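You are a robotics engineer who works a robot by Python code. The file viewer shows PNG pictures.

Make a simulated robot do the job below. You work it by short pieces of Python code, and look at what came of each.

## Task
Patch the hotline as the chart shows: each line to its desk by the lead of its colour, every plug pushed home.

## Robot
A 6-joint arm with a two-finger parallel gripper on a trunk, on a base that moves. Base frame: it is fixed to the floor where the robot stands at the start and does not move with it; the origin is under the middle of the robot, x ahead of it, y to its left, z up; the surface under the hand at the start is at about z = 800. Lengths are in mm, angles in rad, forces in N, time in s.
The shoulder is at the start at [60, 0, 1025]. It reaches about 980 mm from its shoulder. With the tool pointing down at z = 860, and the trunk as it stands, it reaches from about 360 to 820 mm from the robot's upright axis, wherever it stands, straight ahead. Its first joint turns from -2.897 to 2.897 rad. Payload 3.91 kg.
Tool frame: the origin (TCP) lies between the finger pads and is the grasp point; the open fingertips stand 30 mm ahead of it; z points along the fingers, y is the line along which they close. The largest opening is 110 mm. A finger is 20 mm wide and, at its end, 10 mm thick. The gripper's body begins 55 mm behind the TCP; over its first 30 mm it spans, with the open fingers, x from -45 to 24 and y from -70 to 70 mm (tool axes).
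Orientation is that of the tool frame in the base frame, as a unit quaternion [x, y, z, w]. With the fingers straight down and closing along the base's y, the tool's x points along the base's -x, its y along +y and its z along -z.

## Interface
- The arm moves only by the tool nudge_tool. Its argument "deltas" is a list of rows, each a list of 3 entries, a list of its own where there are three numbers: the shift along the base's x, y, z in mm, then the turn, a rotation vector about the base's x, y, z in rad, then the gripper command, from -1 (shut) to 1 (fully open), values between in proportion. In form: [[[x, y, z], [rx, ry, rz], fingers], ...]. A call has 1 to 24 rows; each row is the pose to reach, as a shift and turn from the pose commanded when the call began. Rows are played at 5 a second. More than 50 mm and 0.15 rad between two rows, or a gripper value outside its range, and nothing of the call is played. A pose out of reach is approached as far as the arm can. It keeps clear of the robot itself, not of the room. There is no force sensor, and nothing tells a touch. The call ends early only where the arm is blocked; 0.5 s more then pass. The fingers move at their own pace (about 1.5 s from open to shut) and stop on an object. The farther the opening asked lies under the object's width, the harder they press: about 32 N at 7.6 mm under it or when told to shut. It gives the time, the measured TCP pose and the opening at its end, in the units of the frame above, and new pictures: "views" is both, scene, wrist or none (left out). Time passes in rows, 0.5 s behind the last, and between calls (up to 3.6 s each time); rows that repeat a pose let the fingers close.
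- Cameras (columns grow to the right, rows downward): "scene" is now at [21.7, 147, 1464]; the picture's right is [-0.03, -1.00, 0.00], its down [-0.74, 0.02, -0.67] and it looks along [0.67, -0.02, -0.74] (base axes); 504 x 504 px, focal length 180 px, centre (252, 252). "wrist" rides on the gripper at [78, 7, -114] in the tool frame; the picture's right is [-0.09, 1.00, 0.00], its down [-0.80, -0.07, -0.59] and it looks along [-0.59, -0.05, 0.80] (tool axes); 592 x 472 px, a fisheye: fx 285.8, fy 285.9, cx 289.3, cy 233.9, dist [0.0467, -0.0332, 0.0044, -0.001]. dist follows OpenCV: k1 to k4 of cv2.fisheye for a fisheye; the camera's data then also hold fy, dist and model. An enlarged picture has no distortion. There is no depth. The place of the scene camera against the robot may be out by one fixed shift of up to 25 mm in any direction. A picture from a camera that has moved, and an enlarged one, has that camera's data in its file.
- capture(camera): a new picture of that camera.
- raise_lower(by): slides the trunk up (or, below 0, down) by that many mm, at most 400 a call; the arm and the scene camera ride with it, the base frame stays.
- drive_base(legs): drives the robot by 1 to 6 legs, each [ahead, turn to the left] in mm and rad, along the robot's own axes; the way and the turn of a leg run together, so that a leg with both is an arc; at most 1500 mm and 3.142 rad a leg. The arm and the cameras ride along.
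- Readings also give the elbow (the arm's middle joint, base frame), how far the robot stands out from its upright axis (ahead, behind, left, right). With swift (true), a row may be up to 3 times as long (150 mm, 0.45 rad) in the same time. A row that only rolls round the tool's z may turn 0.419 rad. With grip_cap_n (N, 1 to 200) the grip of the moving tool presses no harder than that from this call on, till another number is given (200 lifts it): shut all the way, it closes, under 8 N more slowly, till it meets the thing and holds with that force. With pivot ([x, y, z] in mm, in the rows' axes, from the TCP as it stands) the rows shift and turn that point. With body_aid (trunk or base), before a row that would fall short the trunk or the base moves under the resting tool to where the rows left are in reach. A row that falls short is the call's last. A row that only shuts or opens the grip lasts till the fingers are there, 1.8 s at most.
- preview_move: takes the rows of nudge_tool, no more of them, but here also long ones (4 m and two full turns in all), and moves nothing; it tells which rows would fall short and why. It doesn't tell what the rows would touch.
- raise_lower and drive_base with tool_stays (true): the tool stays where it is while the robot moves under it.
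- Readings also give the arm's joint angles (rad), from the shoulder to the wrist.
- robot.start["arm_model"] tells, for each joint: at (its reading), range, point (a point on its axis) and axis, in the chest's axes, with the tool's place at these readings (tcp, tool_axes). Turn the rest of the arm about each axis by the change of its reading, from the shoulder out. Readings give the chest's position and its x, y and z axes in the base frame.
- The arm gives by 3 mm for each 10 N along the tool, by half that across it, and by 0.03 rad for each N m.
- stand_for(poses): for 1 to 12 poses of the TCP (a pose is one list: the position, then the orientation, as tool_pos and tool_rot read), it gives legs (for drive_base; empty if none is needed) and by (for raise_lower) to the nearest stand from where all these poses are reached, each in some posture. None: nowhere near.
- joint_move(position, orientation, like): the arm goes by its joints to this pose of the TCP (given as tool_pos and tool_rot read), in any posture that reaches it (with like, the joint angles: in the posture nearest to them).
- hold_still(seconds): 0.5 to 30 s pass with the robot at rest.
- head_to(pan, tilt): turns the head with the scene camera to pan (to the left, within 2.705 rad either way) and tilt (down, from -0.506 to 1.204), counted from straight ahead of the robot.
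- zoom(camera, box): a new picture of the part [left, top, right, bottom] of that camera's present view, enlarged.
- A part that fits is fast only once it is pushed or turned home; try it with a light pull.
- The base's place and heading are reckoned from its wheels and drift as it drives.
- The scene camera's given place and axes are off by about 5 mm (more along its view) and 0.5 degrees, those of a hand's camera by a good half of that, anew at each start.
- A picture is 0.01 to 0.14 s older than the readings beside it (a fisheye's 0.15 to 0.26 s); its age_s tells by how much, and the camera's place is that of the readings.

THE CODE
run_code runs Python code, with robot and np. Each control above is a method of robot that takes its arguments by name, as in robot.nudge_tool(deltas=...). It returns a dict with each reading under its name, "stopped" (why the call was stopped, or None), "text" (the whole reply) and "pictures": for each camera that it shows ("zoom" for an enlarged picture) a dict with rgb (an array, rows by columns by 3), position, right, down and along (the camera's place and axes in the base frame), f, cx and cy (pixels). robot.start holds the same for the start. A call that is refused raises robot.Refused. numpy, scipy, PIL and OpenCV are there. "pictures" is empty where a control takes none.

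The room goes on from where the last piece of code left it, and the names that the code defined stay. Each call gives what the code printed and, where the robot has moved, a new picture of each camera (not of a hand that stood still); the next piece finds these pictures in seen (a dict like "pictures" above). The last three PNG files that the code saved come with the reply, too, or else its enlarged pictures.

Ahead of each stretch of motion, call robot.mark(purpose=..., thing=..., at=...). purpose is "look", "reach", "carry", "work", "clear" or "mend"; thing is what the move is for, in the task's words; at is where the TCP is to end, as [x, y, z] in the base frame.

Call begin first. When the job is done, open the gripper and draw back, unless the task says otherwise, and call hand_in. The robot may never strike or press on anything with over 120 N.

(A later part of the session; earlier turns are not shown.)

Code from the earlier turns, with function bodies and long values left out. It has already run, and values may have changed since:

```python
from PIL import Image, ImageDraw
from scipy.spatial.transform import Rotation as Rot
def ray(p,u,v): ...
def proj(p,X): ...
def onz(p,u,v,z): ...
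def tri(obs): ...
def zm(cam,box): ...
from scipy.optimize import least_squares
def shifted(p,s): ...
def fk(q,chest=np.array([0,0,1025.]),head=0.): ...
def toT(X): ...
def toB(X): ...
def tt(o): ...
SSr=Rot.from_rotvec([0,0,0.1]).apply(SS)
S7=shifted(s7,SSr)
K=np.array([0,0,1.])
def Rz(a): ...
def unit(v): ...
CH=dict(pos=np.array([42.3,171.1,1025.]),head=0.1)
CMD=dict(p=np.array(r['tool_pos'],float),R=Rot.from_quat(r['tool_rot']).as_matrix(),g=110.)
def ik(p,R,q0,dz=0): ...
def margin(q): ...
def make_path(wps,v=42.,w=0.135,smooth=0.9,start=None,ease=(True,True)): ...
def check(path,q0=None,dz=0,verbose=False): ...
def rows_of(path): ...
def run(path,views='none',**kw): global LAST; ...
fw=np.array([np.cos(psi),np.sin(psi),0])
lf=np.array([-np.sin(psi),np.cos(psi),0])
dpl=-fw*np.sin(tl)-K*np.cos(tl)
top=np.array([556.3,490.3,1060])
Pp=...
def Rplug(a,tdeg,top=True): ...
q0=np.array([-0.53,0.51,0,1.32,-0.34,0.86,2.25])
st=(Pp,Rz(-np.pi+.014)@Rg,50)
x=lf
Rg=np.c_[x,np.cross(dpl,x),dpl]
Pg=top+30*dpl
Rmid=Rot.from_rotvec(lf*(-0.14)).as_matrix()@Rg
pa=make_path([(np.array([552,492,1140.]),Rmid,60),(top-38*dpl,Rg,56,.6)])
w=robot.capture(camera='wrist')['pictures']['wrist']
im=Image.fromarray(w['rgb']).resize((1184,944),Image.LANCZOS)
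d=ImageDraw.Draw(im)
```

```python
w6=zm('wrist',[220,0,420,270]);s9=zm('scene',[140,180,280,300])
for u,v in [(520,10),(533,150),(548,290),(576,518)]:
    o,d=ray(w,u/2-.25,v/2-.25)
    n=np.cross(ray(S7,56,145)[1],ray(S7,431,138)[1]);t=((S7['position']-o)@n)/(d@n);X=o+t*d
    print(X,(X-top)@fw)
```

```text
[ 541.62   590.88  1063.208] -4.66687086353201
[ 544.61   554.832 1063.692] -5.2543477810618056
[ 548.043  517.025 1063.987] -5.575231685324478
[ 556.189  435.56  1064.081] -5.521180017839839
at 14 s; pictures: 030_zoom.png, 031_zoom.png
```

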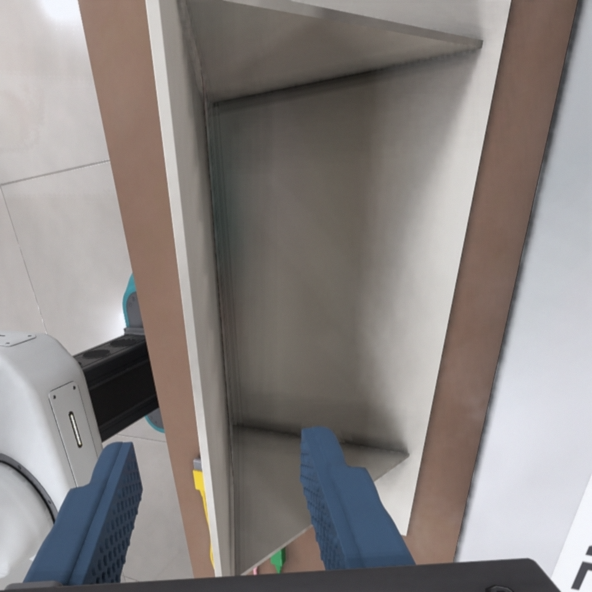

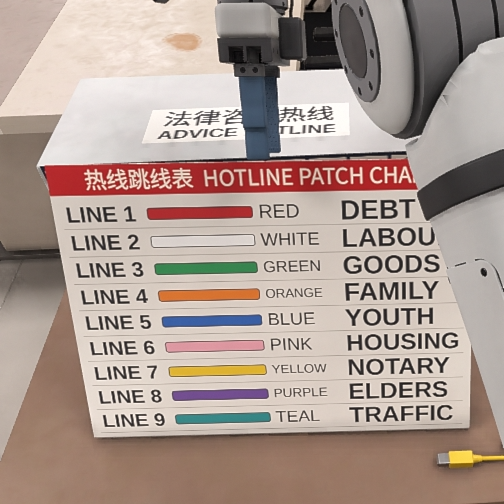

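```python
g1=onz(w6,482,44,804);g2=onz(w6,409,454,804);print(g1,g2,(g1+g2)/2,onz(w6,406,535,804),onz(w6,510,5,804))
psi=0.096;tl=np.radians(30)
fw=np.array([np.cos(psi),np.sin(psi),0]);lf=np.array([-np.sin(psi),np.cos(psi),0])
dpl=-fw*np.sin(tl)-K*np.cos(tl);top=np.array([551.3,489.3,1063.5])
print('centre offset',((g1+g2)/2-top)@lf)
top=top+lf*np.clip(((g1+g2)/2-top)@lf,-6,6)*.5
Rg=np.c_[lf,np.cross(dpl,lf),dpl];Pg=top+30*dpl;print(Pg)
robot.mark(purpose='reach',thing='chart',at=[float(v) for v in Pg])
pa=make_path([(top-15*dpl,Rg,45,.6),(Pg,Rg,25,.5)])
run(pa+[(Pg,Rg,0)])
w6=zm('wrist',[200,60,400,280])
```

```text
[571.013 619.866 804.   ] [593.512 372.918 804.   ] [582.263 496.392 804.   ] [611.404 289.319 804.   ] [579.971 633.249 804.   ]
centre offset 4.091612344025452
[ 536.173  489.899 1037.519]
t 17.3 pos [535.4, 489.9, 1036.2] err [-0.8  0.  -1.3] [ 0.001 -0.004 -0.001] w 2.9 q [-0.443, 0.634, 0.0, 1.339, 0.216, 1.642, 1.983]
at 17 s; pictures: scene, wrist, 033_zoom.png
```

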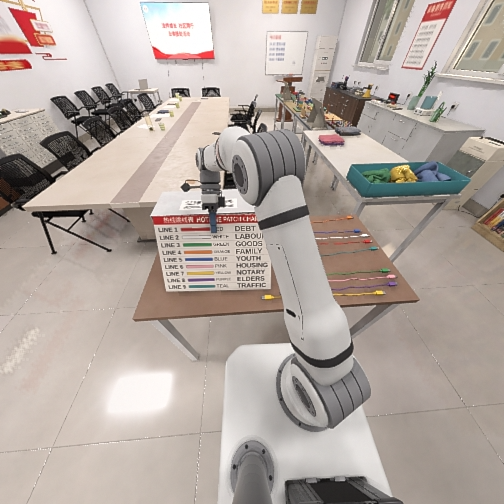

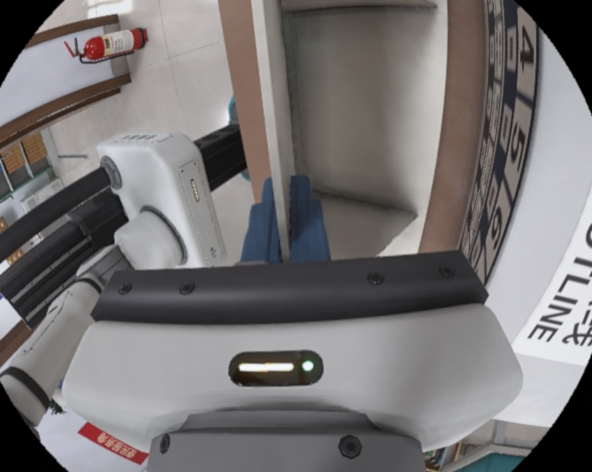

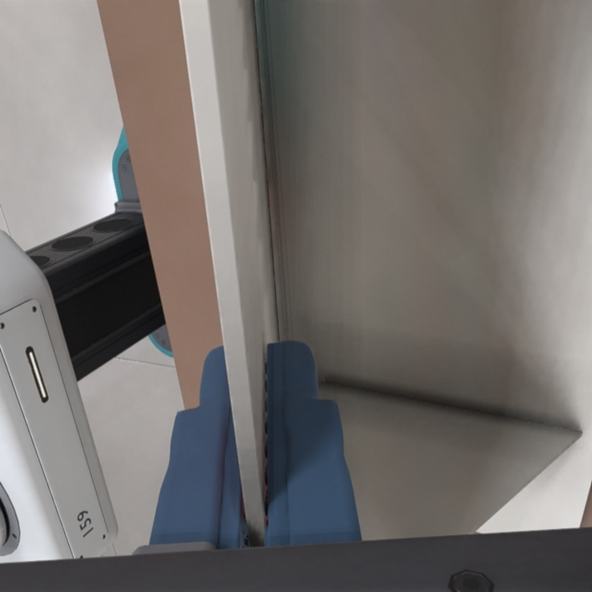

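```python
sA=zm('scene',[150,250,270,310])
robot.mark(purpose='carry',thing='chart',at=[686.,541.,1247.])
run([(Pg+[0,0,4],Rg,0),(Pg+[0,0,9],Rg,0),(Pg+[0,0,12],Rg,0)])
sB=zm('scene',[150,250,270,310]);w7=zm('wrist',[200,60,400,280])
```

```text
t 18.8 pos [535.9, 489.2, 1049.3] err [-0.3 -0.7 -0.2] [-0.002 -0.004 -0.   ] w 2.9 q [-0.443, 0.627, 0.0, 1.314, 0.216, 1.674, 1.99]
at 19 s; pictures: scene, wrist, 035_zoom.png, 037_zoom.png, 038_zoom.png
```

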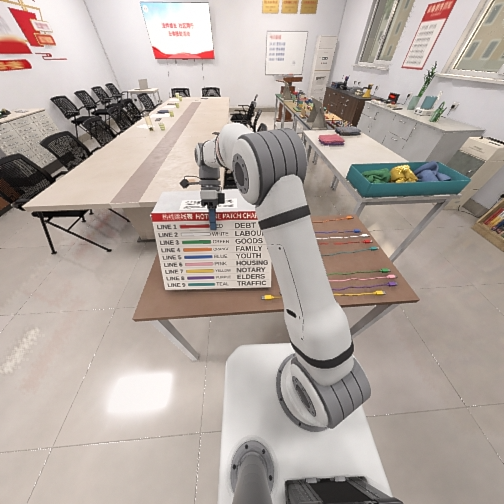

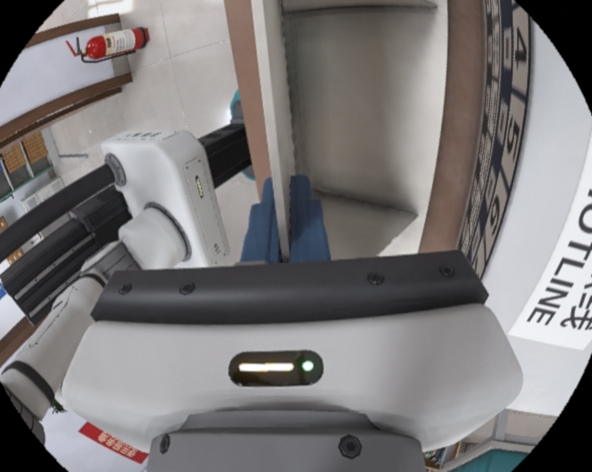

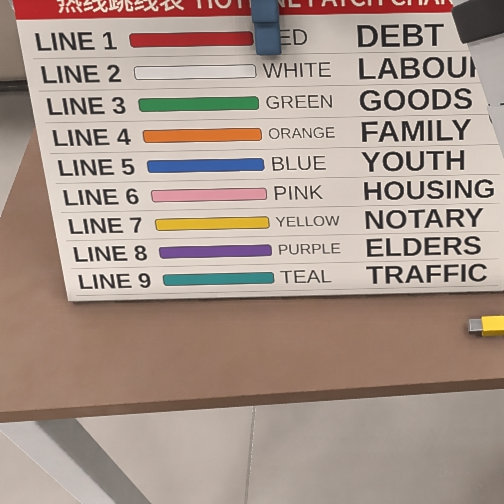

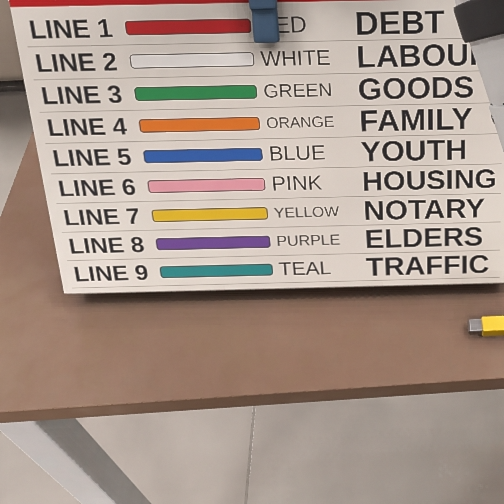

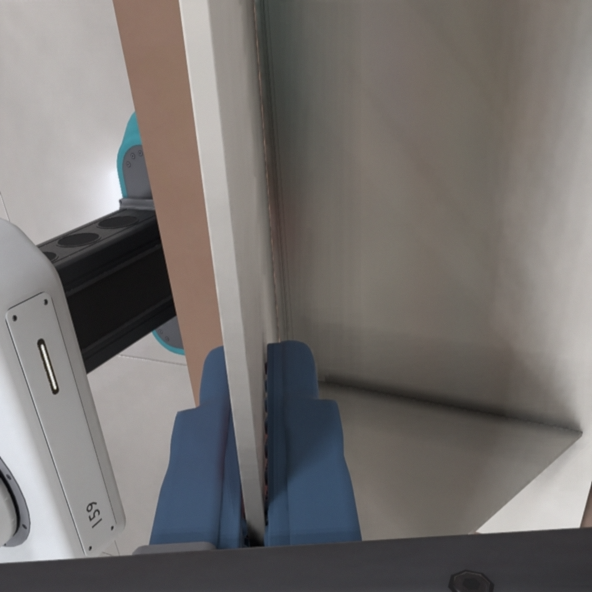

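```python
for u,v in [(445,300),(417,505)]: pass
LAST=robot.raise_lower(by=160);print(LAST['text'])
CMD['p']=CMD['p']+[0,0,160]
w8=robot.capture(camera='wrist')['pictures']['wrist']
s10=zm('scene',[135,190,315,370])
```

```text
t: 21.3
tool_pos: [535.1, 489.3, 1209.8]
tool_rot: [0.649, 0.715, -0.192, -0.173]
gripper_width: 2.9
joint angles: [-0.443, 0.628, 0.0, 1.316, 0.216, 1.674, 1.988]
elbow: [331.2, 313.8, 1486.4]
trunk travel left (down, up): [-610.0, 0.0]
robot x, y, heading: [41.8, 171.7, 0.099]
stands out: [688.0, 260.0, 371.0, 263.0]
chest position: [43.4, 172.0, 1184.7]
chest axes: [[0.9949, 0.1007, -0.0004], [-0.1007, 0.9949, -0.0003], [0.0003, 0.0003, 1.0]]
head pan, tilt: [-0.031, 0.833]
at 21 s; pictures: scene, wrist, 042_zoom.png
```

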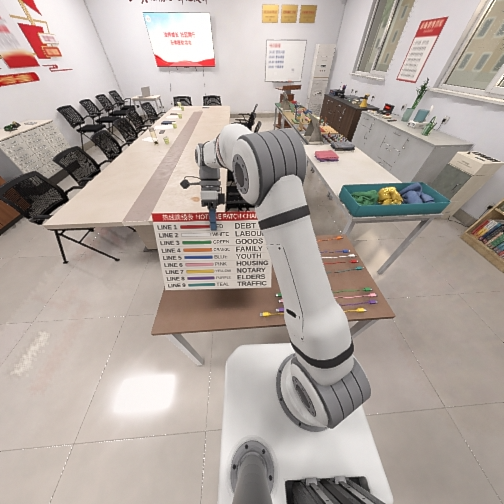

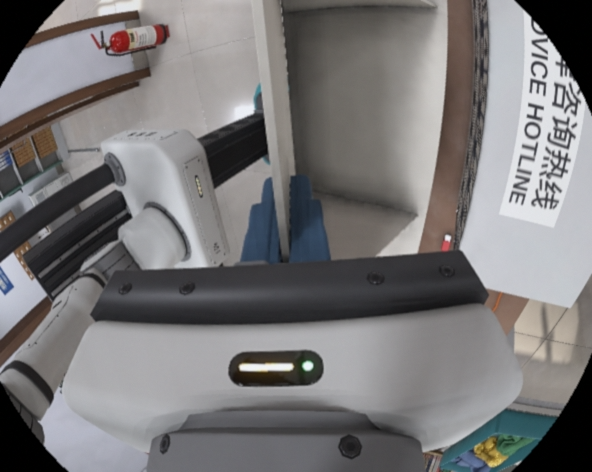

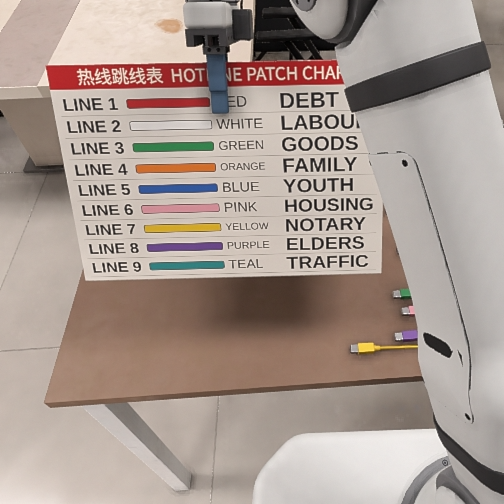

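```python
print('rear right',tri([(w,554.8,381.3),(w8,572,306),(S7,394,58)]))
print('label RR',tri([(w,541.3,297.8),(w8,556,227),(S7,321,90)]))
print('label FR',tri([(w8,499,216),(S7,324,119)]))
CH['pos']=np.array([42.8,171.3,1185.])
def signpts(p,R):
    pts=[top+fw*a+lf*b+K*(800-top[2]) for a in (-152,-90,-20,41) for b in np.linspace(-213,213,9)]
    return np.array([p+R@Rg.T@(x-Pg) for x in pts])
bf=np.array([np.cos(.113),np.sin(.113),0]);bl=np.cross(K,bf);bc=np.array([637,537.6,0])
Rp=Rz(np.pi+0.113-psi)@Rg;Pp=np.array([694.5,546,1247.5])
up=Pg+[-45,0,238]
def Rk(f): return Rz(f*(np.pi+0.113-psi))@Rg
pc=make_path([(up,Rg,0,.8),(up+[15,5,12],Rk(.2),0),(np.array([590,515,1292.]),Rk(.55),0),(np.array([680,542,1285.]),Rk(.9),0),(Pp+[0,0,25],Rp,0,.8)],w=0.14)
q=check(pc)
for p,R,g in pc:
    s=signpts(p,R);dd=(s-bc)@bf
    print(p.round(0),'over box by',dd.max().round(0),'z',s[:,2].min().round(0),end=' | ')
print((signpts(Pp,Rp)-bc)@bf,(signpts(Pp,Rp)-bc)@bl)
```

```text
rear right (array([ 854.327,  332.661, 1004.3  ]), [2.6, 4.1, 3.6])
label RR (array([ 753.541,  432.811, 1007.251]), [2.4, 2.4, 2.0])
label FR (array([ 684.077,  419.711, 1006.326]), [1.5, 1.5])
rows 28 min margin 0.11 maxstep 0.14 err 0.0000 min|q6| 0.87 end [-0.53  0.54  0.    1.29 -0.33  0.87 -0.9 ]
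[ 528.  490. 1221.] over box by -54.0 z 984.0 | [ 514.  490. 1242.] over box by -68.0 z 1004.0 | [ 501.  490. 1263.] over box by -82.0 z 1026.0 | [ 495.  491. 1276.] over box by -70.0 z 1038.0 | [ 497.  492. 1280.] over box by -42.0 z 1043.0 | [ 500.  493. 1283.] over box by -13.0 z 1045.0 | [ 504.  494. 1285.] over box by 14.0 z 1048.0 | [ 510.  496. 1287.] over box by 40.0 z 1050.0 | [ 518.  498. 1288.] over box by 67.0 z 1051.0 | [ 529.  500. 1289.] over box by 91.0 z 1051.0 | [ 539.  503. 1289.] over box by 111.0 z 1052.0 | [ 549.  505. 1290.] over box by 128.0 z 1052.0 | [ 560.  508. 1290.] over box by 140.0 z 1053.0 | [ 570.  510. 1291.] over box by 149.0 z 1053.0 | [ 581.  513. 1291.] over box by 158.0 z 1054.0 | [ 591.  516. 1292.] over box by 185.0 z 1054.0 | [ 602.  519. 1291.] over box by 208.0 z 1053.0 | [ 614.  522. 1290.] over box by 226.0 z 1053.0 | [ 625.  525. 1289.] over box by 240.0 z 1052.0 | [ 636.  529. 1288.] over box by 249.0 z 1051.0 | [ 647.  532. 1288.] over box by 253.0 z 1050.0 | [ 658.  536. 1287.] over box by 252.0 z 1049.0 | [ 669.  539. 1286.] over box by 248.0 z 1048.0 | [ 678.  541. 1284.] over box by 238.0 z 1046.0 | [ 685.  543. 1280.] over box by 225.0 z 1043.0 | [ 690.  545. 1276.] over box by 210.0 z 1039.0 | [ 693.  546. 1274.] over box by 200.0 z 1036.0 | [ 694.  546. 1272.] over box by 195.0 z 1035.0 | [195.08 195.08 195.08 195.08 195.08 195.08 195.08 195.08 195.08 133.08 133.08 133.08 133.08 133.08 133.08 133.08 133.08 133.08  63.08  63.08  63.08
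  63.08  63.08  63.08  63.08  63.08  63.08   2.08   2.08   2.08   2.08   2.08   2.08   2.08   2.08   2.08] [ 214.863  161.613  108.363   55.113    1.863  -51.387 -104.637 -157.887 -211.137  214.863  161.613  108.363   55.113    1.863  -51.387 -104.637
 -157.887 -211.137  214.863  161.613  108.363   55.113    1.863  -51.387 -104.637 -157.887 -211.137  214.863  161.613  108.363   55.113    1.863
  -51.387 -104.637 -157.887 -211.137]
at 21 s; pictures: none, as the robot has not moved
```

```python
Pp=np.array([700,548,1243.])
pc=make_path([(up,Rg,0,.8),(up+[15,5,8],Rk(.2),0),(np.array([592,515,1286.]),Rk(.55),0),(np.array([685,544,1278.]),Rk(.9),0),(Pp+[0,0,22],Rp,0,.9),(Pp,Rp,0,.22)],w=0.14)
q=check(pc)
robot.mark(purpose='carry',thing='chart',at=[float(v) for v in Pp])
run(pc)
s11=zm('scene',[150,170,290,310])
```

```text
rows 30 min margin 0.12 maxstep 0.15 err 0.0000 min|q6| 0.82 end [-0.53  0.57  0.    1.31 -0.34  0.82 -0.88]
t 24.7 pos [583.2, 513.3, 1284.5] err [ 0.1  0.3 -1.2] [ 0.004  0.009 -0.001] w 2.9 q [-0.651, 0.634, 0.0, 1.096, -0.419, 1.716, 0.606]
t 28.1 pos [700.1, 545.7, 1246.3] err [ 0.1 -2.3  3.3] [ 0.001  0.001 -0.001] w 2.9 q [-0.527, 0.571, 0.0, 1.314, -0.346, 0.822, -0.874]
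at 28 s; pictures: scene, wrist, 046_zoom.png
```

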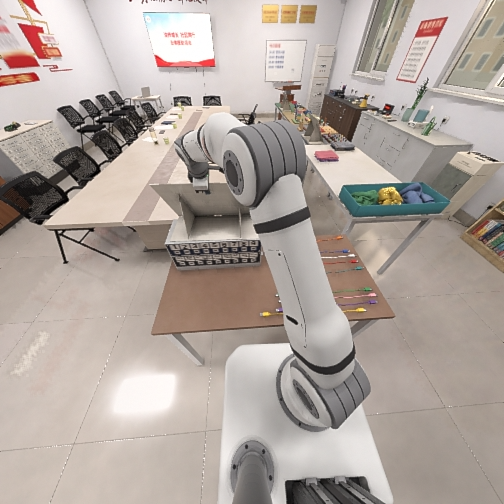

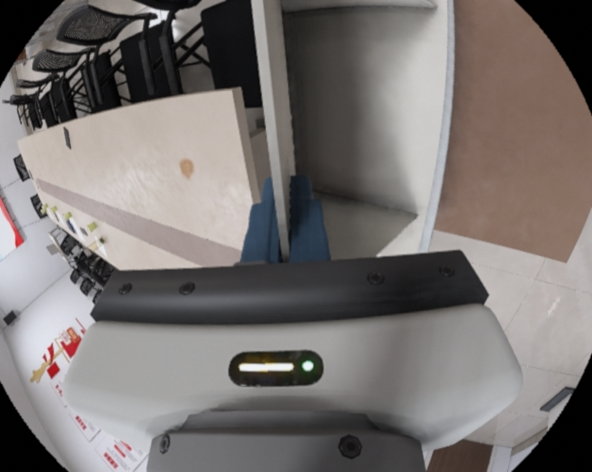

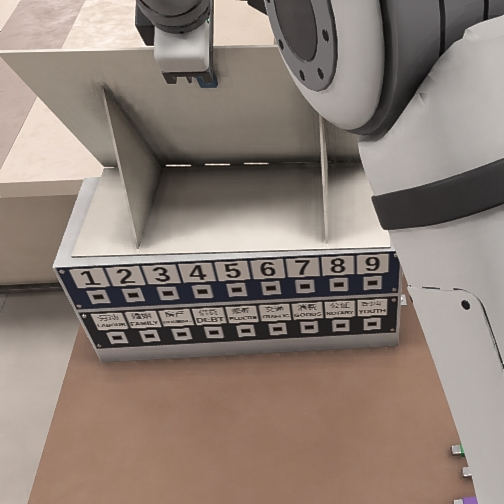

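```python
sa=zm('scene',[162,228,216,282]);sb=zm('scene',[212,226,266,280])
print(LAST['text'])
```

```text
t: 28.1
tool_pos: [700.1, 545.7, 1246.3]
tool_rot: [0.72, -0.644, 0.172, -0.193]
gripper_width: 2.9
joint angles: [-0.527, 0.571, 0.0, 1.314, -0.346, 0.822, -0.874]
elbow: [300.4, 321.6, 1502.9]
joints allow a turn about the tool's z of: [3.84, -2.094]
trunk travel left (down, up): [-610.0, 0.0]
robot x, y, heading: [41.8, 171.7, 0.099]
stands out: [716.0, 260.0, 366.0, 263.0]
chest position: [43.2, 171.6, 1184.9]
chest axes: [[0.9949, 0.1007, -0.0001], [-0.1007, 0.9949, 0.0], [0.0002, 0.0, 1.0]]
head pan, tilt: [-0.031, 0.833]
at 28 s; pictures: 048_zoom.png, 049_zoom.png
```

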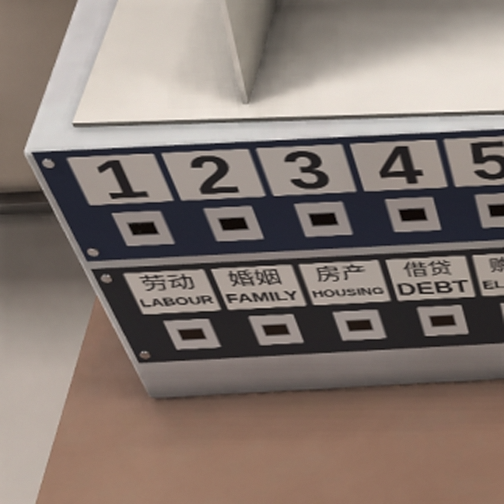

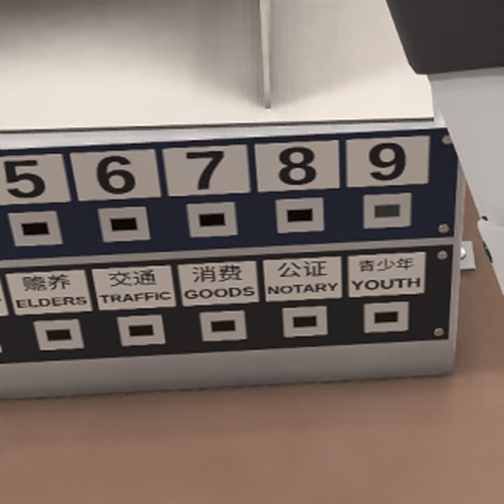

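```python
SA=shifted(sa,SSr);SB=shifted(sb,SSr)
bl_=onz(SA,152,398,800);br_=onz(SB,452,374,800);print(bl_,br_,np.arctan2(br_[0]-bl_[0],bl_[1]-br_[1]))
print(onz(SA,25,151,1008),onz(SB,455,128,1008))
def onplane(p,u,v,p0,n):
    o,d=ray(p,u,v);return o+d*((p0-o)@n)/(d@n)
for P,pts in ((SA,[(144,228),(232,224),(323,219),(413,215),(192,333),(276,329),(359,325),(442,321)]),(SB,[(35,229),(124,225),(213,220),(300,215),(388,211),(59,334),(142,330),(225,326),(305,322),(386,317)])):
    for u,v in pts: print(onplane(P,u,v,(bl_+br_)/2,bf))
print(onplane(SB,365,197,(bl_+br_)/2,bf),onplane(SB,411,226,(bl_+br_)/2,bf),onplane(SB,375,205,(bl_+br_)/2,bf),onplane(SB,400,218,(bl_+br_)/2,bf))
print(fk(LAST['joint angles'],CH['pos'],CH['head'])[0])
```

```text
[600.439 762.32  800.   ] [664.38  308.764 800.   ] 0.14005313211643441
[ 600.82   763.313 1008.   ] [ 662.627  314.359 1008.   ]
[610.763 726.286 942.129]
[616.052 679.682 943.096]
[621.546 631.267 944.777]
[626.967 583.504 945.697]
[610.762 726.296 852.142]
[616.189 678.473 853.233]
[621.559 631.153 854.356]
[626.935 583.78  855.48 ]
[632.327 536.271 947.201]
[637.701 488.911 948.149]
[643.09  441.425 949.883]
[648.359 394.994 951.667]
[653.69  348.021 952.643]
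[632.386 535.747 858.122]
[637.768 488.321 859.248]
[643.156 440.842 860.375]
[648.356 395.024 861.593]
[653.625 348.596 863.684]
[652.301 360.262 964.051] [655.108 335.523 940.211] [652.902 354.968 957.636] [654.425 341.541 946.843]
[ 699.612  547.047 1245.459]
at 28 s; pictures: none, as the robot has not moved
```

```python
g1=zm('scene',[170,135,235,200])
Image.fromarray(s9['rgb']).crop((170,0,350,180)).resize((900,900),Image.LANCZOS).save('o.png')
Image.fromarray(g1['rgb']).resize((900,900),Image.LANCZOS).save('o2.png')
Image.fromarray(robot.start['pictures']['scene']['rgb']).crop((60,110,220,240)).resize((960,780),Image.LANCZOS).save('o3.png')
```

```text
at 28 s; pictures: o.png, o2.png, o3.png
```

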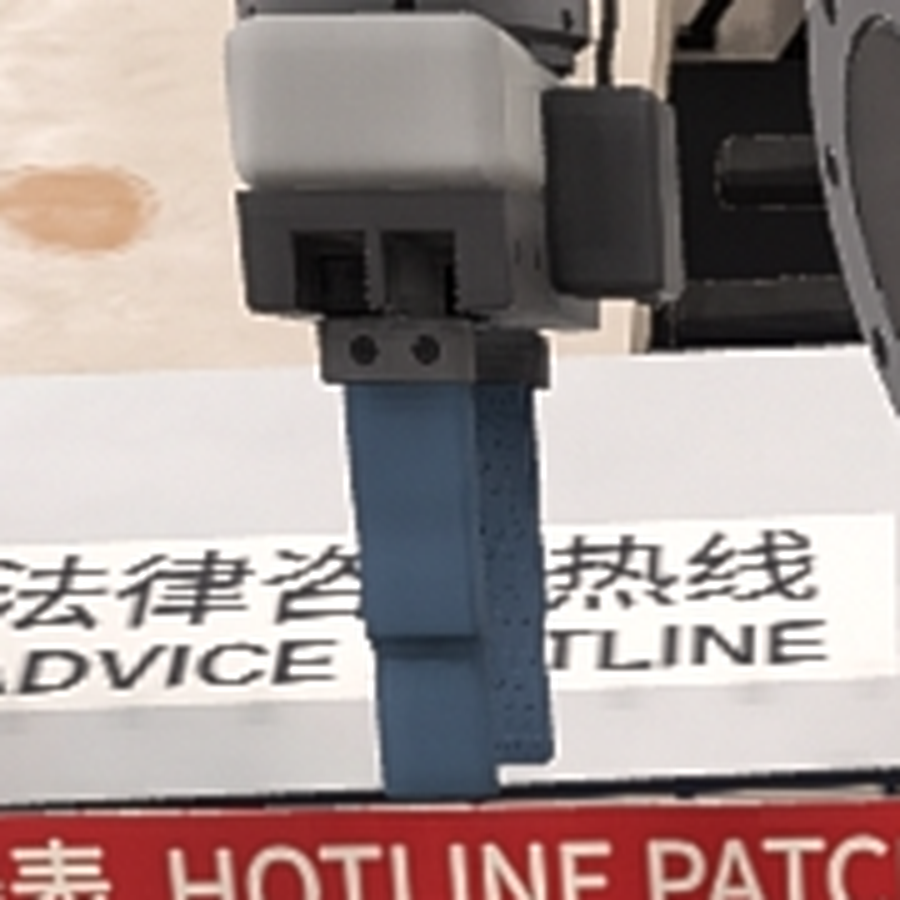

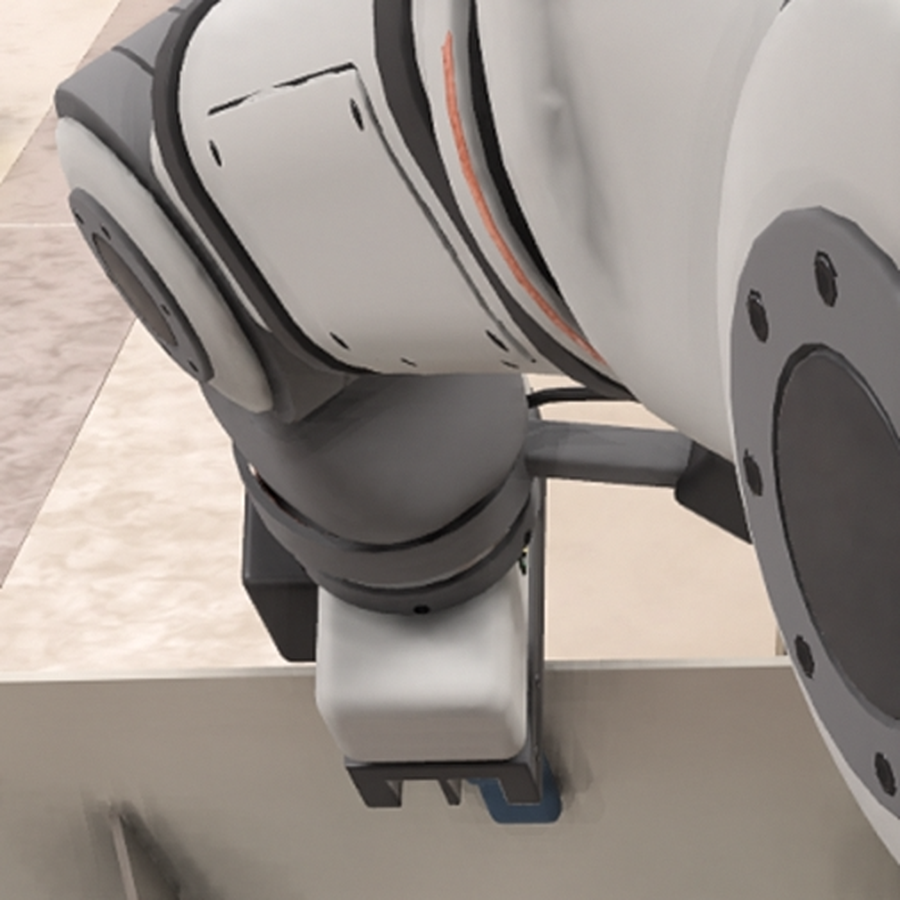

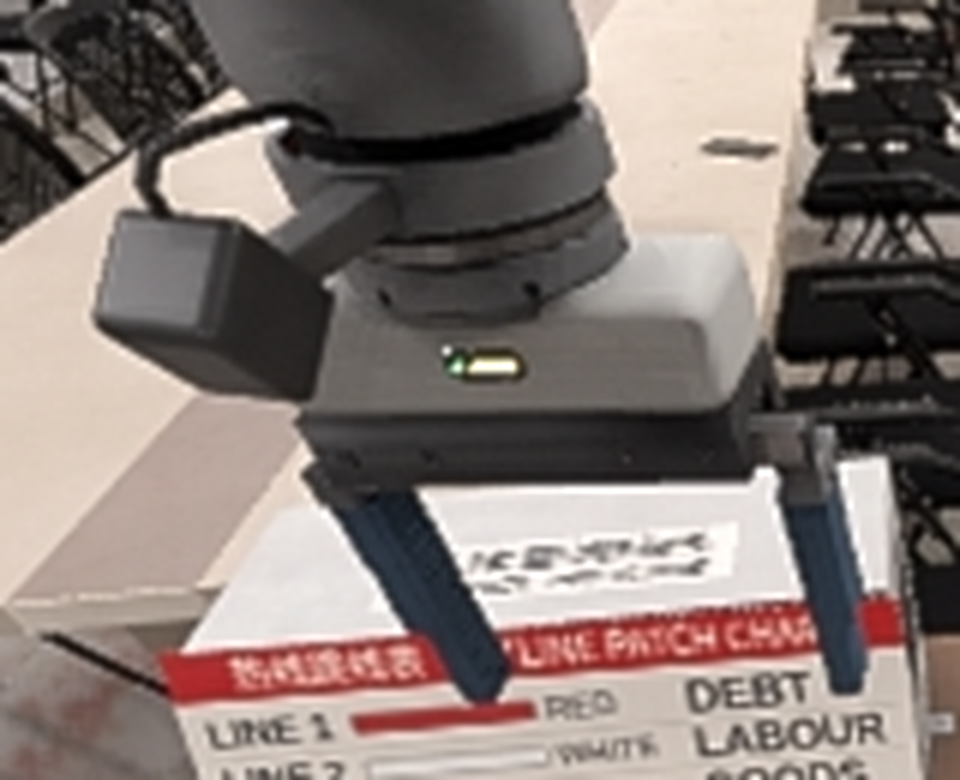

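```python
PA=0.137;pf=np.array([np.cos(PA),np.sin(PA),0]);pl=np.cross(K,pf);pc0=np.array([632.4,535.8,0])
def PX(s,l,z): return pc0-pf*s+pl*l+K*z
def SL(X): d=np.array(X)-pc0; return np.array([-d@pf,d@pl,X[2]])
def RP(a,t=48): return Rplug(a,t,False)
Ls=dict(yellow=(380,278),purple=(407,206),pink=(452,191),green=(485,204),teal=(578,198),red=(669,218),white=(710,217),blue=(759,248),orange=(813,242))
for dz in (0,-80):
    print('trunk',160+dz)
    q=np.array([.32,.8,0,2.3,-1.93,-.84,0.])
    for n,(x_,y_) in Ls.items():
        q,e=ik(np.array([x_+3,y_-20,828.]),RP(np.pi/2+.13),q,dz);print(n,SL([x_,y_,0]).round(0),q.round(2),round(e,3))
    q=np.array([-.3,.7,0,2.2,.45,-.6,-.2])
    for c in (9,5,1):
        for z in (880,970):
            q,e=ik(PX(35,(5-c)*47.2,z),RP(PA),q,dz);print(c,z,q.round(2),round(e,3))
    for s,l,a in [(250,-500,-2.),(200,-250,-1.9),(60,-430,-1.5),(-40,-570,-1.3),(150,-200,-1.3)]:
        q,e=ik(PX(s,l,828),RP(PA+a),q,dz);print(s,l,q.round(2),round(e,3))
```

```text
trunk 160
yellow [ 285. -221.    0.] [ 0.33  1.1   0.    2.32 -1.67 -0.77 -0.38] 0.0
purple [ 268. -296.    0.] [ 0.51  1.09  0.    2.19 -1.99 -0.77 -0.18] 0.0
pink [ 226. -317.    0.] [ 0.5   1.09  0.    2.07 -2.09 -0.83 -0.02] 0.0
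green [ 191. -309.    0.] [ 0.44  1.1   0.    1.99 -2.08 -0.86  0.06] 0.0
teal [ 100. -327.    0.] [ 0.39  1.16  0.    1.7  -2.19 -0.98  0.31] 0.0
red [   7. -320.    0.] [ 0.32  1.26  0.    1.38 -2.23 -1.09  0.54] 0.0
white [ -33. -326.    0.] [ 0.31  1.33  0.    1.19 -2.27 -1.16  0.64] 0.0
blue [ -86. -302.    0.] [ 0.25  1.43  0.    0.94 -2.28 -1.23  0.79] 0.0
orange [-139. -316.    0.] [ 0.24  1.73  0.    0.28 -2.34 -1.47  1.07] 0.0
9 880 [-0.28  0.95  0.    2.16  0.25 -0.81 -0.01] 0.0
9 970 [-0.28  0.71  0.    2.24  0.29 -0.65 -0.07] 0.0
5 880 [-0.67  1.    0.    1.91  0.79 -0.66 -0.22] 0.0
5 970 [-0.67  0.79  0.    1.98  0.94 -0.57 -0.4 ] 0.0
1 880 [-0.92  1.16  0.    1.42  1.49 -0.61 -0.79] 0.0
1 970 [-0.92  0.98  0.    1.5   1.64 -0.61 -0.97] 0.0
250 -500 [ 0.16  1.09  0.    2.09  1.76 -0.83  0.05] 0.0
200 -250 [-0.43  1.11  0.    1.9   2.37 -0.92 -0.12] 0.0
60 -430 [-0.05  1.14  0.    1.76  1.72 -0.85 -0.32] 0.0
-40 -570 [ 0.2   1.24  0.    1.44  1.53 -0.71 -0.65] 0.0
150 -200 [-0.58  1.11  0.    1.94  1.92 -0.87 -0.12] 0.0
trunk 80
yellow [ 285. -221.    0.] [ 0.33  0.86  0.    2.43 -1.79 -0.79 -0.21] 0.0
purple [ 268. -296.    0.] [ 0.51  0.86  0.    2.3  -2.09 -0.82 -0.03] 0.0
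pink [ 226. -317.    0.] [ 0.5   0.88  0.    2.17 -2.17 -0.89  0.1 ] 0.0
green [ 191. -309.    0.] [ 0.44  0.9   0.    2.09 -2.15 -0.92  0.17] 0.0
teal [ 100. -327.    0.] [ 0.39  0.98  0.    1.8  -2.23 -1.03  0.39] 0.0
red [   7. -320.    0.] [ 0.32  1.09  0.    1.48 -2.26 -1.13  0.6 ] 0.0
white [ -33. -326.    0.] [ 0.31  1.16  0.    1.3  -2.29 -1.19  0.69] 0.0
blue [ -86. -302.    0.] [ 0.25  1.26  0.    1.07 -2.29 -1.25  0.83] 0.0
orange [-139. -316.    0.] [ 0.24  1.45  0.    0.65 -2.33 -1.41  1.01] 0.0
9 880 [-0.28  0.74  0.    2.23  0.29 -0.67 -0.07] 0.0
9 970 [-0.28  0.5   0.    2.26  0.39 -0.48 -0.19] 0.0
5 880 [-0.67  0.82  0.    1.98  0.92 -0.58 -0.37] 0.0
5 970 [-0.67  0.62  0.    2.    1.17 -0.5  -0.66] 0.0
1 880 [-0.92  1.    0.    1.5   1.62 -0.61 -0.94] 0.0
1 970 [-0.92  0.84  0.    1.52  1.8  -0.63 -1.17] 0.0
250 -500 [ 0.16  0.88  0.    2.19  1.86 -0.86 -0.09] 0.0
200 -250 [-0.43  0.92  0.    2.    2.42 -0.99 -0.2 ] 0.0
60 -430 [-0.05  0.96  0.    1.86  1.8  -0.86 -0.43] 0.0
-40 -570 [ 0.2   1.07  0.    1.54  1.61 -0.71 -0.76] 0.0
150 -200 [-0.58  0.91  0.    2.04  1.99 -0.9  -0.24] 0.0
at 28 s; pictures: none, as the robot has not moved
```

```python
dP=Rp[:,2]
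sg_top=Pp-30*dP
def hand_pts(p,R):
    loc=[[x,y,z] for x in (-10,10) for y in (-35,35) for z in (30,-20)]+[[x,y,z] for x in (-24,24) for y in (-70,70) for z in (-55,-110)]+[[-45,y,z] for y in (-25,25) for z in (-58,-100)]+[[x,y,z] for x in (65,110) for y in (-15,30) for z in (-100,-150)]+[[x,y,-205] for x in (-60,60) for y in (-60,60)]
    return p+np.array(loc)@R.T
def clear(X):
    s,l,z=SL(X)
    dbox=np.linalg.norm([max(s,0,-190-s),max(abs(l)-230,0),max(z-1008,0)])
    d=X-sg_top;a=np.clip(d@dP,0,302);b=np.clip(d@bl,-213,213)
    dsg=np.linalg.norm(d-a*dP-b*bl)
    return dbox,dsg,z-800
Pw=Pp-85*dP+[-15,-10,0]
qa,_=ik(Pw,Rp,LAST['joint angles'])
aG=np.pi/2+.145
Pb=np.array([485,204,0.])-np.array([np.cos(aG),np.sin(aG),0])*45+[0,0,890]
qb,_=ik(Pb,RP(aG),[.44,1.0,0,2.0,-2.05,-.86,0.05]);print(qa,qb)
for f in np.linspace(0,1,16):
    p,R,_=fk(qa+(qb-qa)*f,CH['pos'],CH['head'])
    print(p.round(0),R[:,2].round(2),np.array([clear(X) for X in hand_pts(p,R)]).min(0).round(0))
```

```text
[-0.566  0.394  0.     1.402 -0.337  0.917 -0.87 ] [ 0.489  0.952  0.     2.029 -2.215 -0.927  0.173]
[ 643.  533. 1317.] [ 0.5   0.06 -0.87] [265.  39. 473.]
[ 689.  496. 1290.] [ 0.57  0.   -0.82] [237.  24. 445.]
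[ 727.  457. 1263.] [ 0.63 -0.03 -0.77] [209.   5. 417.]
[ 758.  420. 1235.] [ 0.68 -0.05 -0.73] [181.   2. 389.]
[ 781.  384. 1205.] [ 0.71 -0.04 -0.71] [150.   3. 358.]
[ 796.  350. 1173.] [ 0.72 -0.02 -0.69] [118.   2. 326.]
[ 802.  318. 1137.] [ 0.72  0.02 -0.7 ] [ 83.   8. 291.]
[ 800.  289. 1100.] [ 0.7   0.07 -0.71] [ 55.  10. 254.]
[ 789.  262. 1062.] [ 0.65  0.13 -0.74] [ 54.  42. 216.]
[ 768.  238. 1023.] [ 0.59  0.21 -0.78] [ 67.  85. 177.]
[738. 217. 986.] [ 0.51  0.29 -0.81] [ 73. 123. 141.]
[700. 199. 953.] [ 0.41  0.38 -0.83] [ 90. 166. 109.]
[654. 184. 926.] [ 0.29  0.47 -0.84] [ 99. 212.  83.]
[603. 173. 905.] [ 0.16  0.56 -0.81] [108. 259.  66.]
[548. 165. 893.] [ 0.02  0.65 -0.76] [138. 305.  59.]
[492. 159. 890.] [-0.11  0.74 -0.67] [182. 350.  62.]
at 28 s; pictures: none, as the robot has not moved
```

```python
for Pm,Rm in [(np.array([500,400,1260.]),Rp),(np.array([470,350,1220.]),Rp),(np.array([470,300,1150.]),Rp),(np.array([480,300,1150.]),RP(0.9,25))]:
    pa=make_path([(Pp-75*dP,Rp,50,.7),(np.array([590,500,1310.]),Rp,45),(Pm,Rm,30)])
    qa=check(pa);print(' cart clear',[int(min(clear(X)[1] for X in hand_pts(p,R)[4:])) for p,R,g in pa])
    c=[]
    for f in np.linspace(0,1,16):
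        p,R,_=fk(qa+(qb-qa)*f,CH['pos'],CH['head'])
        c.append(np.r_[p,np.array([clear(X) for X in hand_pts(p,R)]).min(0)])
    c=np.array(c);print(Pm,c[:,3:].min(0).round(0),c[::3,:3].round(0).tolist())
```

```text
rows 10 min margin 0.44 maxstep 0.15 err 0.0000 min|q6| 0.63 end [-0.52 -0.04  0.    2.12 -0.42  0.63 -0.77]
 cart clear [34, 34, 29, 28, 47, 74, 101, 129, 148, 156]
[ 500.  400. 1260.] [37. 50. 62.] [[500.0, 400.0, 1260.0], [605.0, 351.0, 1207.0], [663.0, 299.0, 1130.0], [662.0, 246.0, 1035.0], [600.0, 199.0, 946.0], [492.0, 159.0, 890.0]]
rows 12 min margin 0.24 maxstep 0.14 err 0.0000 min|q6| 0.50 end [-0.45 -0.12  0.    2.32 -0.46  0.5  -0.78]
 cart clear [34, 34, 30, 27, 43, 67, 91, 118, 146, 173, 191, 199]
[ 470.  350. 1220.] [47. 95. 62.] [[470.0, 350.0, 1220.0], [566.0, 318.0, 1180.0], [622.0, 281.0, 1114.0], [629.0, 241.0, 1031.0], [582.0, 199.0, 949.0], [492.0, 159.0, 890.0]]
rows 14 min margin 0.08 maxstep 0.14 err 0.0000 min|q6| 0.24 end [-0.3  -0.04  0.    2.48 -0.63  0.24 -0.7 ]
 cart clear [34, 34, 30, 27, 40, 61, 80, 102, 128, 155, 173, 192, 205, 211]
[ 470.  300. 1150.] [ 54. 153.  62.] [[470.0, 300.0, 1150.0], [541.0, 283.0, 1118.0], [583.0, 261.0, 1067.0], [588.0, 232.0, 1004.0], [556.0, 198.0, 941.0], [492.0, 159.0, 890.0]]
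rows 14 min margin 0.20 maxstep 0.19 err 0.0000 min|q6| 0.49 end [-0.07  0.03  0.    2.37  0.64  0.49 -1.27]
 cart clear [34, 34, 30, 27, 42, 62, 82, 106, 122, 132, 149, 172, 192, 201]
[ 480.  300. 1150.] [126. 197.  62.] [[480.0, 300.0, 1150.0], [554.0, 206.0, 1102.0], [617.0, 156.0, 1062.0], [639.0, 151.0, 1006.0], [596.0, 164.0, 941.0], [492.0, 159.0, 890.0]]
at 28 s; pictures: none, as the robot has not moved
```

```python
from scipy.spatial.transform import Slerp
def rmix(A,B,f): return Slerp([0,1],Rot.from_matrix([A,B]))(f).as_matrix()
Pm=np.array([480,280,1150.]);Rm=rmix(Rp,RP(0.9,25),.5)
P0=Pp+[0,0,2]
pa=[(P0,Rp,40)]+make_path([(P0-85*dP,Rp,44,.6),(np.array([585,500,1315.]),Rp,40),(Pm,Rm,28)],start=(P0,Rp,40))
qa=check(pa)
print([int(min(clear(p+R@[0,s*g/2,30])[1] for s in (1,-1))) for p,R,g in pa])
c=[]
for f in np.linspace(0,1,16):
    p,R,_=fk(qa+(qb-qa)*f,CH['pos'],CH['head'])
    c.append(np.r_[p,np.array([clear(X) for X in hand_pts(p,R)]).min(0)])
c=np.array(c);print(c[:,3:].min(0).round(0))
assert c[:,3].min()>75
robot.mark(purpose='clear',thing='chart',at=[float(v) for v in Pm])
pa=[(Pp,Rp,40)]+pa[1:]
run(pa)
```

```text
rows 16 min margin 0.15 maxstep 0.14 err 0.0000 min|q6| 0.35 end [-0.12 -0.01  0.    2.41  0.26  0.35 -1.3 ]
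[18, 19, 19, 20, 23, 36, 58, 81, 101, 123, 148, 175, 203, 229, 247, 255]
[110. 173.  62.]
t 33.0 pos [479.3, 280.8, 1150.0] err [-0.7  0.8  0. ] [-0.     0.004  0.003] w 28.8 q [-0.12, -0.01, 0.0, 2.412, 0.264, 0.354, -1.302]
at 33 s; pictures: scene, wrist
```

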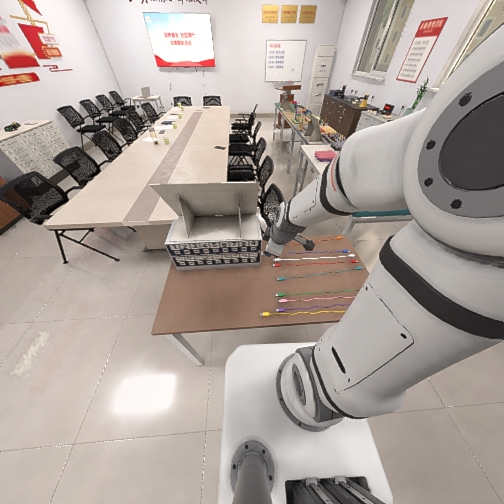

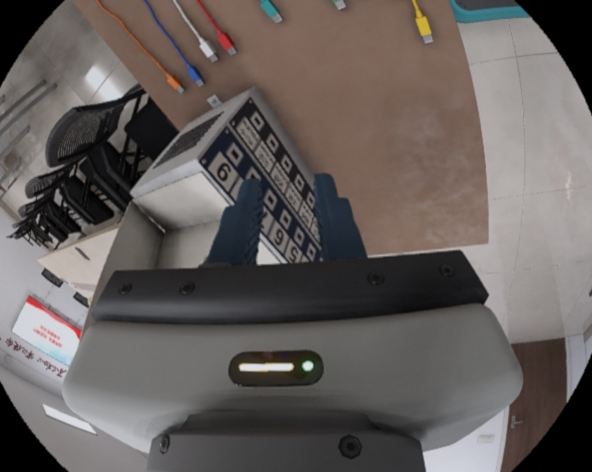

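```python
wA=zm('wrist',[170,0,350,180]);sC=zm('scene',[255,275,305,325])
def poseq(p,R): return [float(v) for v in p],[float(v) for v in Rot.from_matrix(R).as_quat()]
robot.mark(purpose='reach',thing='green lead',at=[float(v) for v in Pb])
pp,oo=poseq(Pb,RP(aG))
LAST=robot.joint_move(position=pp,orientation=oo,like=[float(v) for v in qb]);print(LAST['text'])
CMD.update(p=Pb.copy(),R=RP(aG))
wB=robot.capture(camera='wrist')['pictures']['wrist']
print(proj(wB,[485,204,806]))
```

```text
t: 36.7
tool_pos: [491.9, 159.2, 889.8]
tool_rot: [0.69, -0.598, -0.309, -0.267]
gripper_width: 28.8
joint angles: [0.49, 0.953, 0.0, 2.03, -2.213, -0.927, 0.171]
elbow: [423.6, 42.9, 1383.6]
trunk travel left (down, up): [-610.0, 0.0]
robot x, y, heading: [41.8, 171.7, 0.099]
stands out: [505.0, 260.0, 263.0, 269.0]
chest position: [43.0, 171.6, 1184.8]
chest axes: [[0.9949, 0.1007, 0.0], [-0.1007, 0.9949, 0.0], [0.0, 0.0, 1.0]]
head pan, tilt: [-0.031, 0.833]
[284.648 116.475]
at 37 s; pictures: scene, wrist, 053_zoom.png, 054_zoom.png
```

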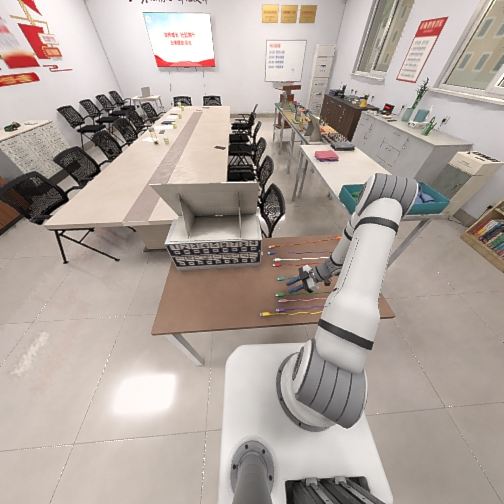

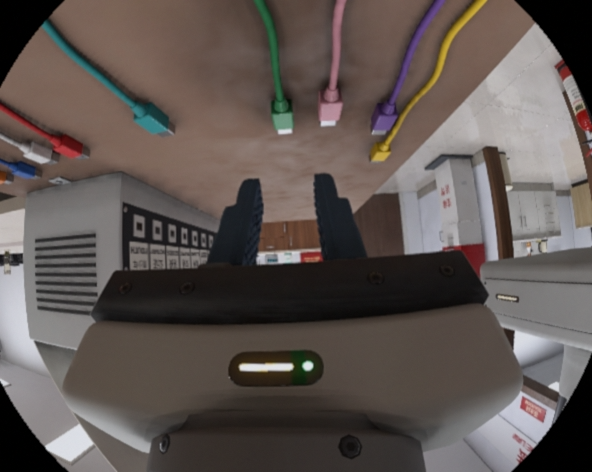

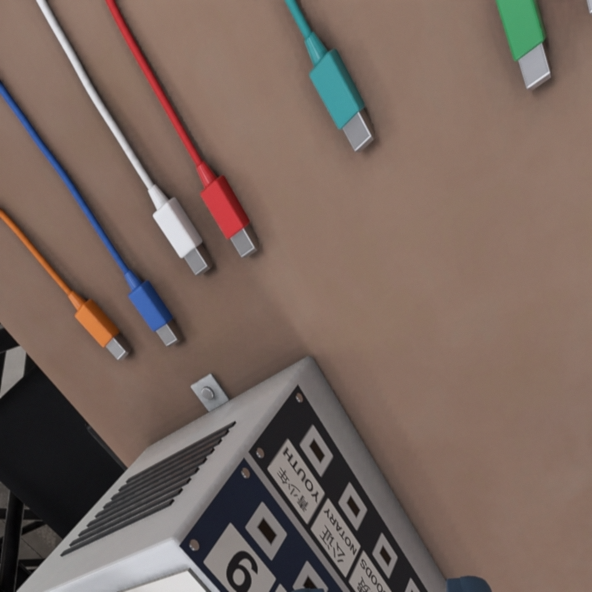

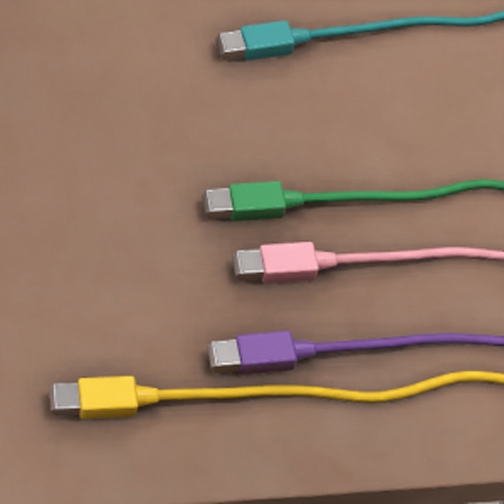

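```python
wC=zm('wrist',[255,75,355,175]);wD=zm('wrist',[235,150,335,250])
```

```text
at 37 s; pictures: 058_zoom.png, 059_zoom.png
```

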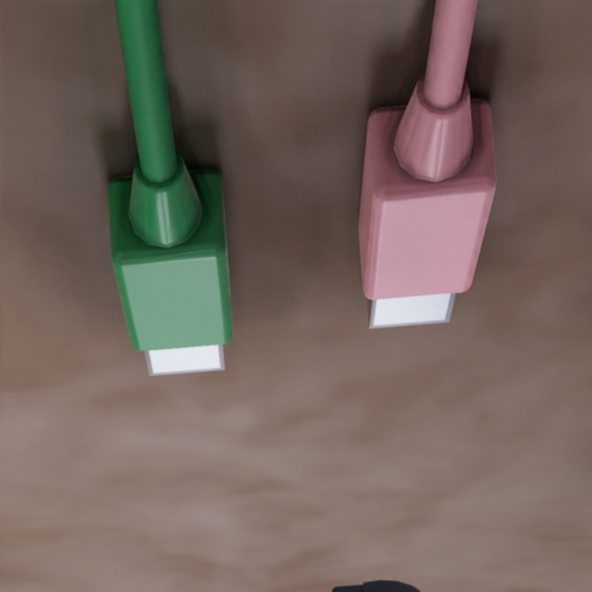

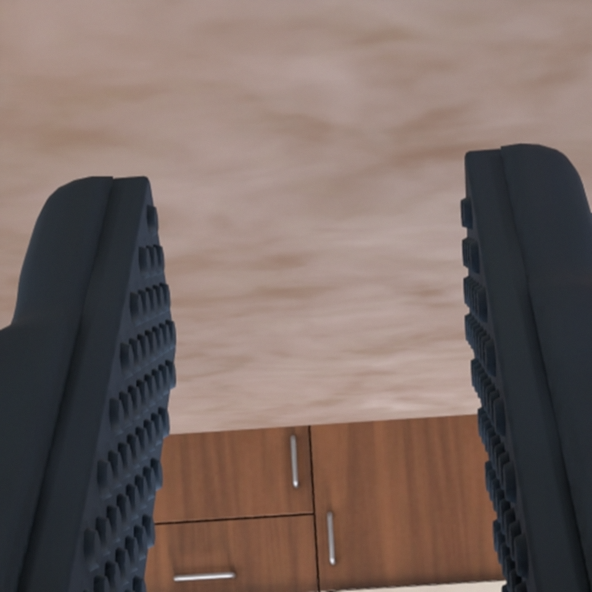

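```python
def tool_of(r_): return np.array(r_['tool_pos'],float),Rot.from_quat(r_['tool_rot']).as_matrix()
tp,tR=tool_of(LAST)
for y in (-14.4,14.4,-15.4,15.4):
    print(y,[proj(wD,tp+tR@[x,y,30]).round(0) for x in (10,-10)])
print('cam in tool',tR.T@(wD['position']-tp),tR.T@wB['right'],tR.T@wB['down'],tR.T@wB['along'])
def plugpt(pose,dim,name):
    x,y,a,z0=pose;W,H,L,w_,h_,l_=dim
    u=np.array([np.cos(a),np.sin(a),0]);v=np.cross(K,u);c=np.array([x,y,z0+H/2])  # c: centre of body's front face
    sd=1 if name[-1]=='L' else -1
    t={'rb':(-L,W/2,-H/2),'rt':(-L,W/2,H/2),'ft':(0,W/2,H/2),'tt':(l_,w_/2,h_/2)}[name[:2]]
    return c+u*t[0]+v*t[1]*sd+K*t[2]
SC=shifted(sC,SSr)
obs=[(0,wC,'rbR',108,178),(0,wC,'rbL',222,172),(0,wC,'rtR',111,257),(0,wC,'rtL',227,250),(0,wC,'ftR',133,350),(0,wC,'ftL',232,343),(0,wC,'ttR',149,376),(0,wC,'ttL',225,371),
(1,wC,'rbR',368,108),(1,wC,'rbL',491,100),(1,wC,'rtR',373,192),(1,wC,'rtL',497,183),(1,wC,'ftR',366,299),(1,wC,'ftL',472,291),(1,wC,'ttR',369,329),(1,wC,'ttL',451,323),
(0,wA,'ttR',528,89),(0,wA,'ttL',551,73),(0,wA,'ftR',514,60),(0,wA,'ftL',546,39),
(0,SC,'ftR',231,184),(0,SC,'ftL',230,210),(0,SC,'rtR',284,182),(0,SC,'rtL',285,208),(0,SC,'ttR',206,189),(0,SC,'ttL',205,209),
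(1,SC,'ftR',262,244),(1,SC,'ftL',262,270),(1,SC,'rtR',316,242),(1,SC,'rtL',318,268),(1,SC,'ttR',235,249),(1,SC,'ttL',234,269)]
def res(v):
    r=[]
    for i,p,n,u_,v_ in obs:
        e=proj(p,plugpt([*v[3*i:3*i+3],v[6]],v[7:13],n))-[u_,v_]
        if p is SC:e=e+v[13:15]
        if p is wA:e=e+v[15:17]
        r+=list(e)
    return r+list(v[13:15]*.3)+list(v[15:17]*.6)
f=least_squares(res,[484,217,1.7,450,204,1.7,800,17,12,26,13,9,12,0,0,0,0]);print(f.x,np.array(f.fun).round(0))
```

```text
-14.4 [array([158., 197.]), array([187., 371.])]
14.4 [array([454., 173.]), array([462., 350.])]
-15.4 [array([148., 198.]), array([177., 372.])]
15.4 [array([464., 172.]), array([471., 349.])]
cam in tool [  79.124    7.627 -115.764] [-0.089  0.996 -0.001] [-0.802 -0.073 -0.593] [-0.59  -0.052  0.805]
[484.213 218.985   1.697 452.356 205.395   1.713 798.472  14.702  10.604  25.71   11.773   6.872  12.482   7.222  -3.286  -0.17    1.973] [ 0.  2. -0. -2.  2.  1.  1. -2. -1.  2.  0.  0. -1.  1. -1. -0.  0.  2. -1. -2.  2.  1.  1. -2. -2.  1. -1. -1. -0.  1. -2. -1. -0.  0.  0.  0.  1.
 -0. -1. -1. -2. -1.  4. -0. -3. -2.  1. -1. -2. -1.  3.  1. -3. -0.  3.  2. -4. -2.  0.  0. -2.  1.  4.  4.  2. -1. -0.  1.]
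at 37 s; pictures: none, as the robot has not moved
```

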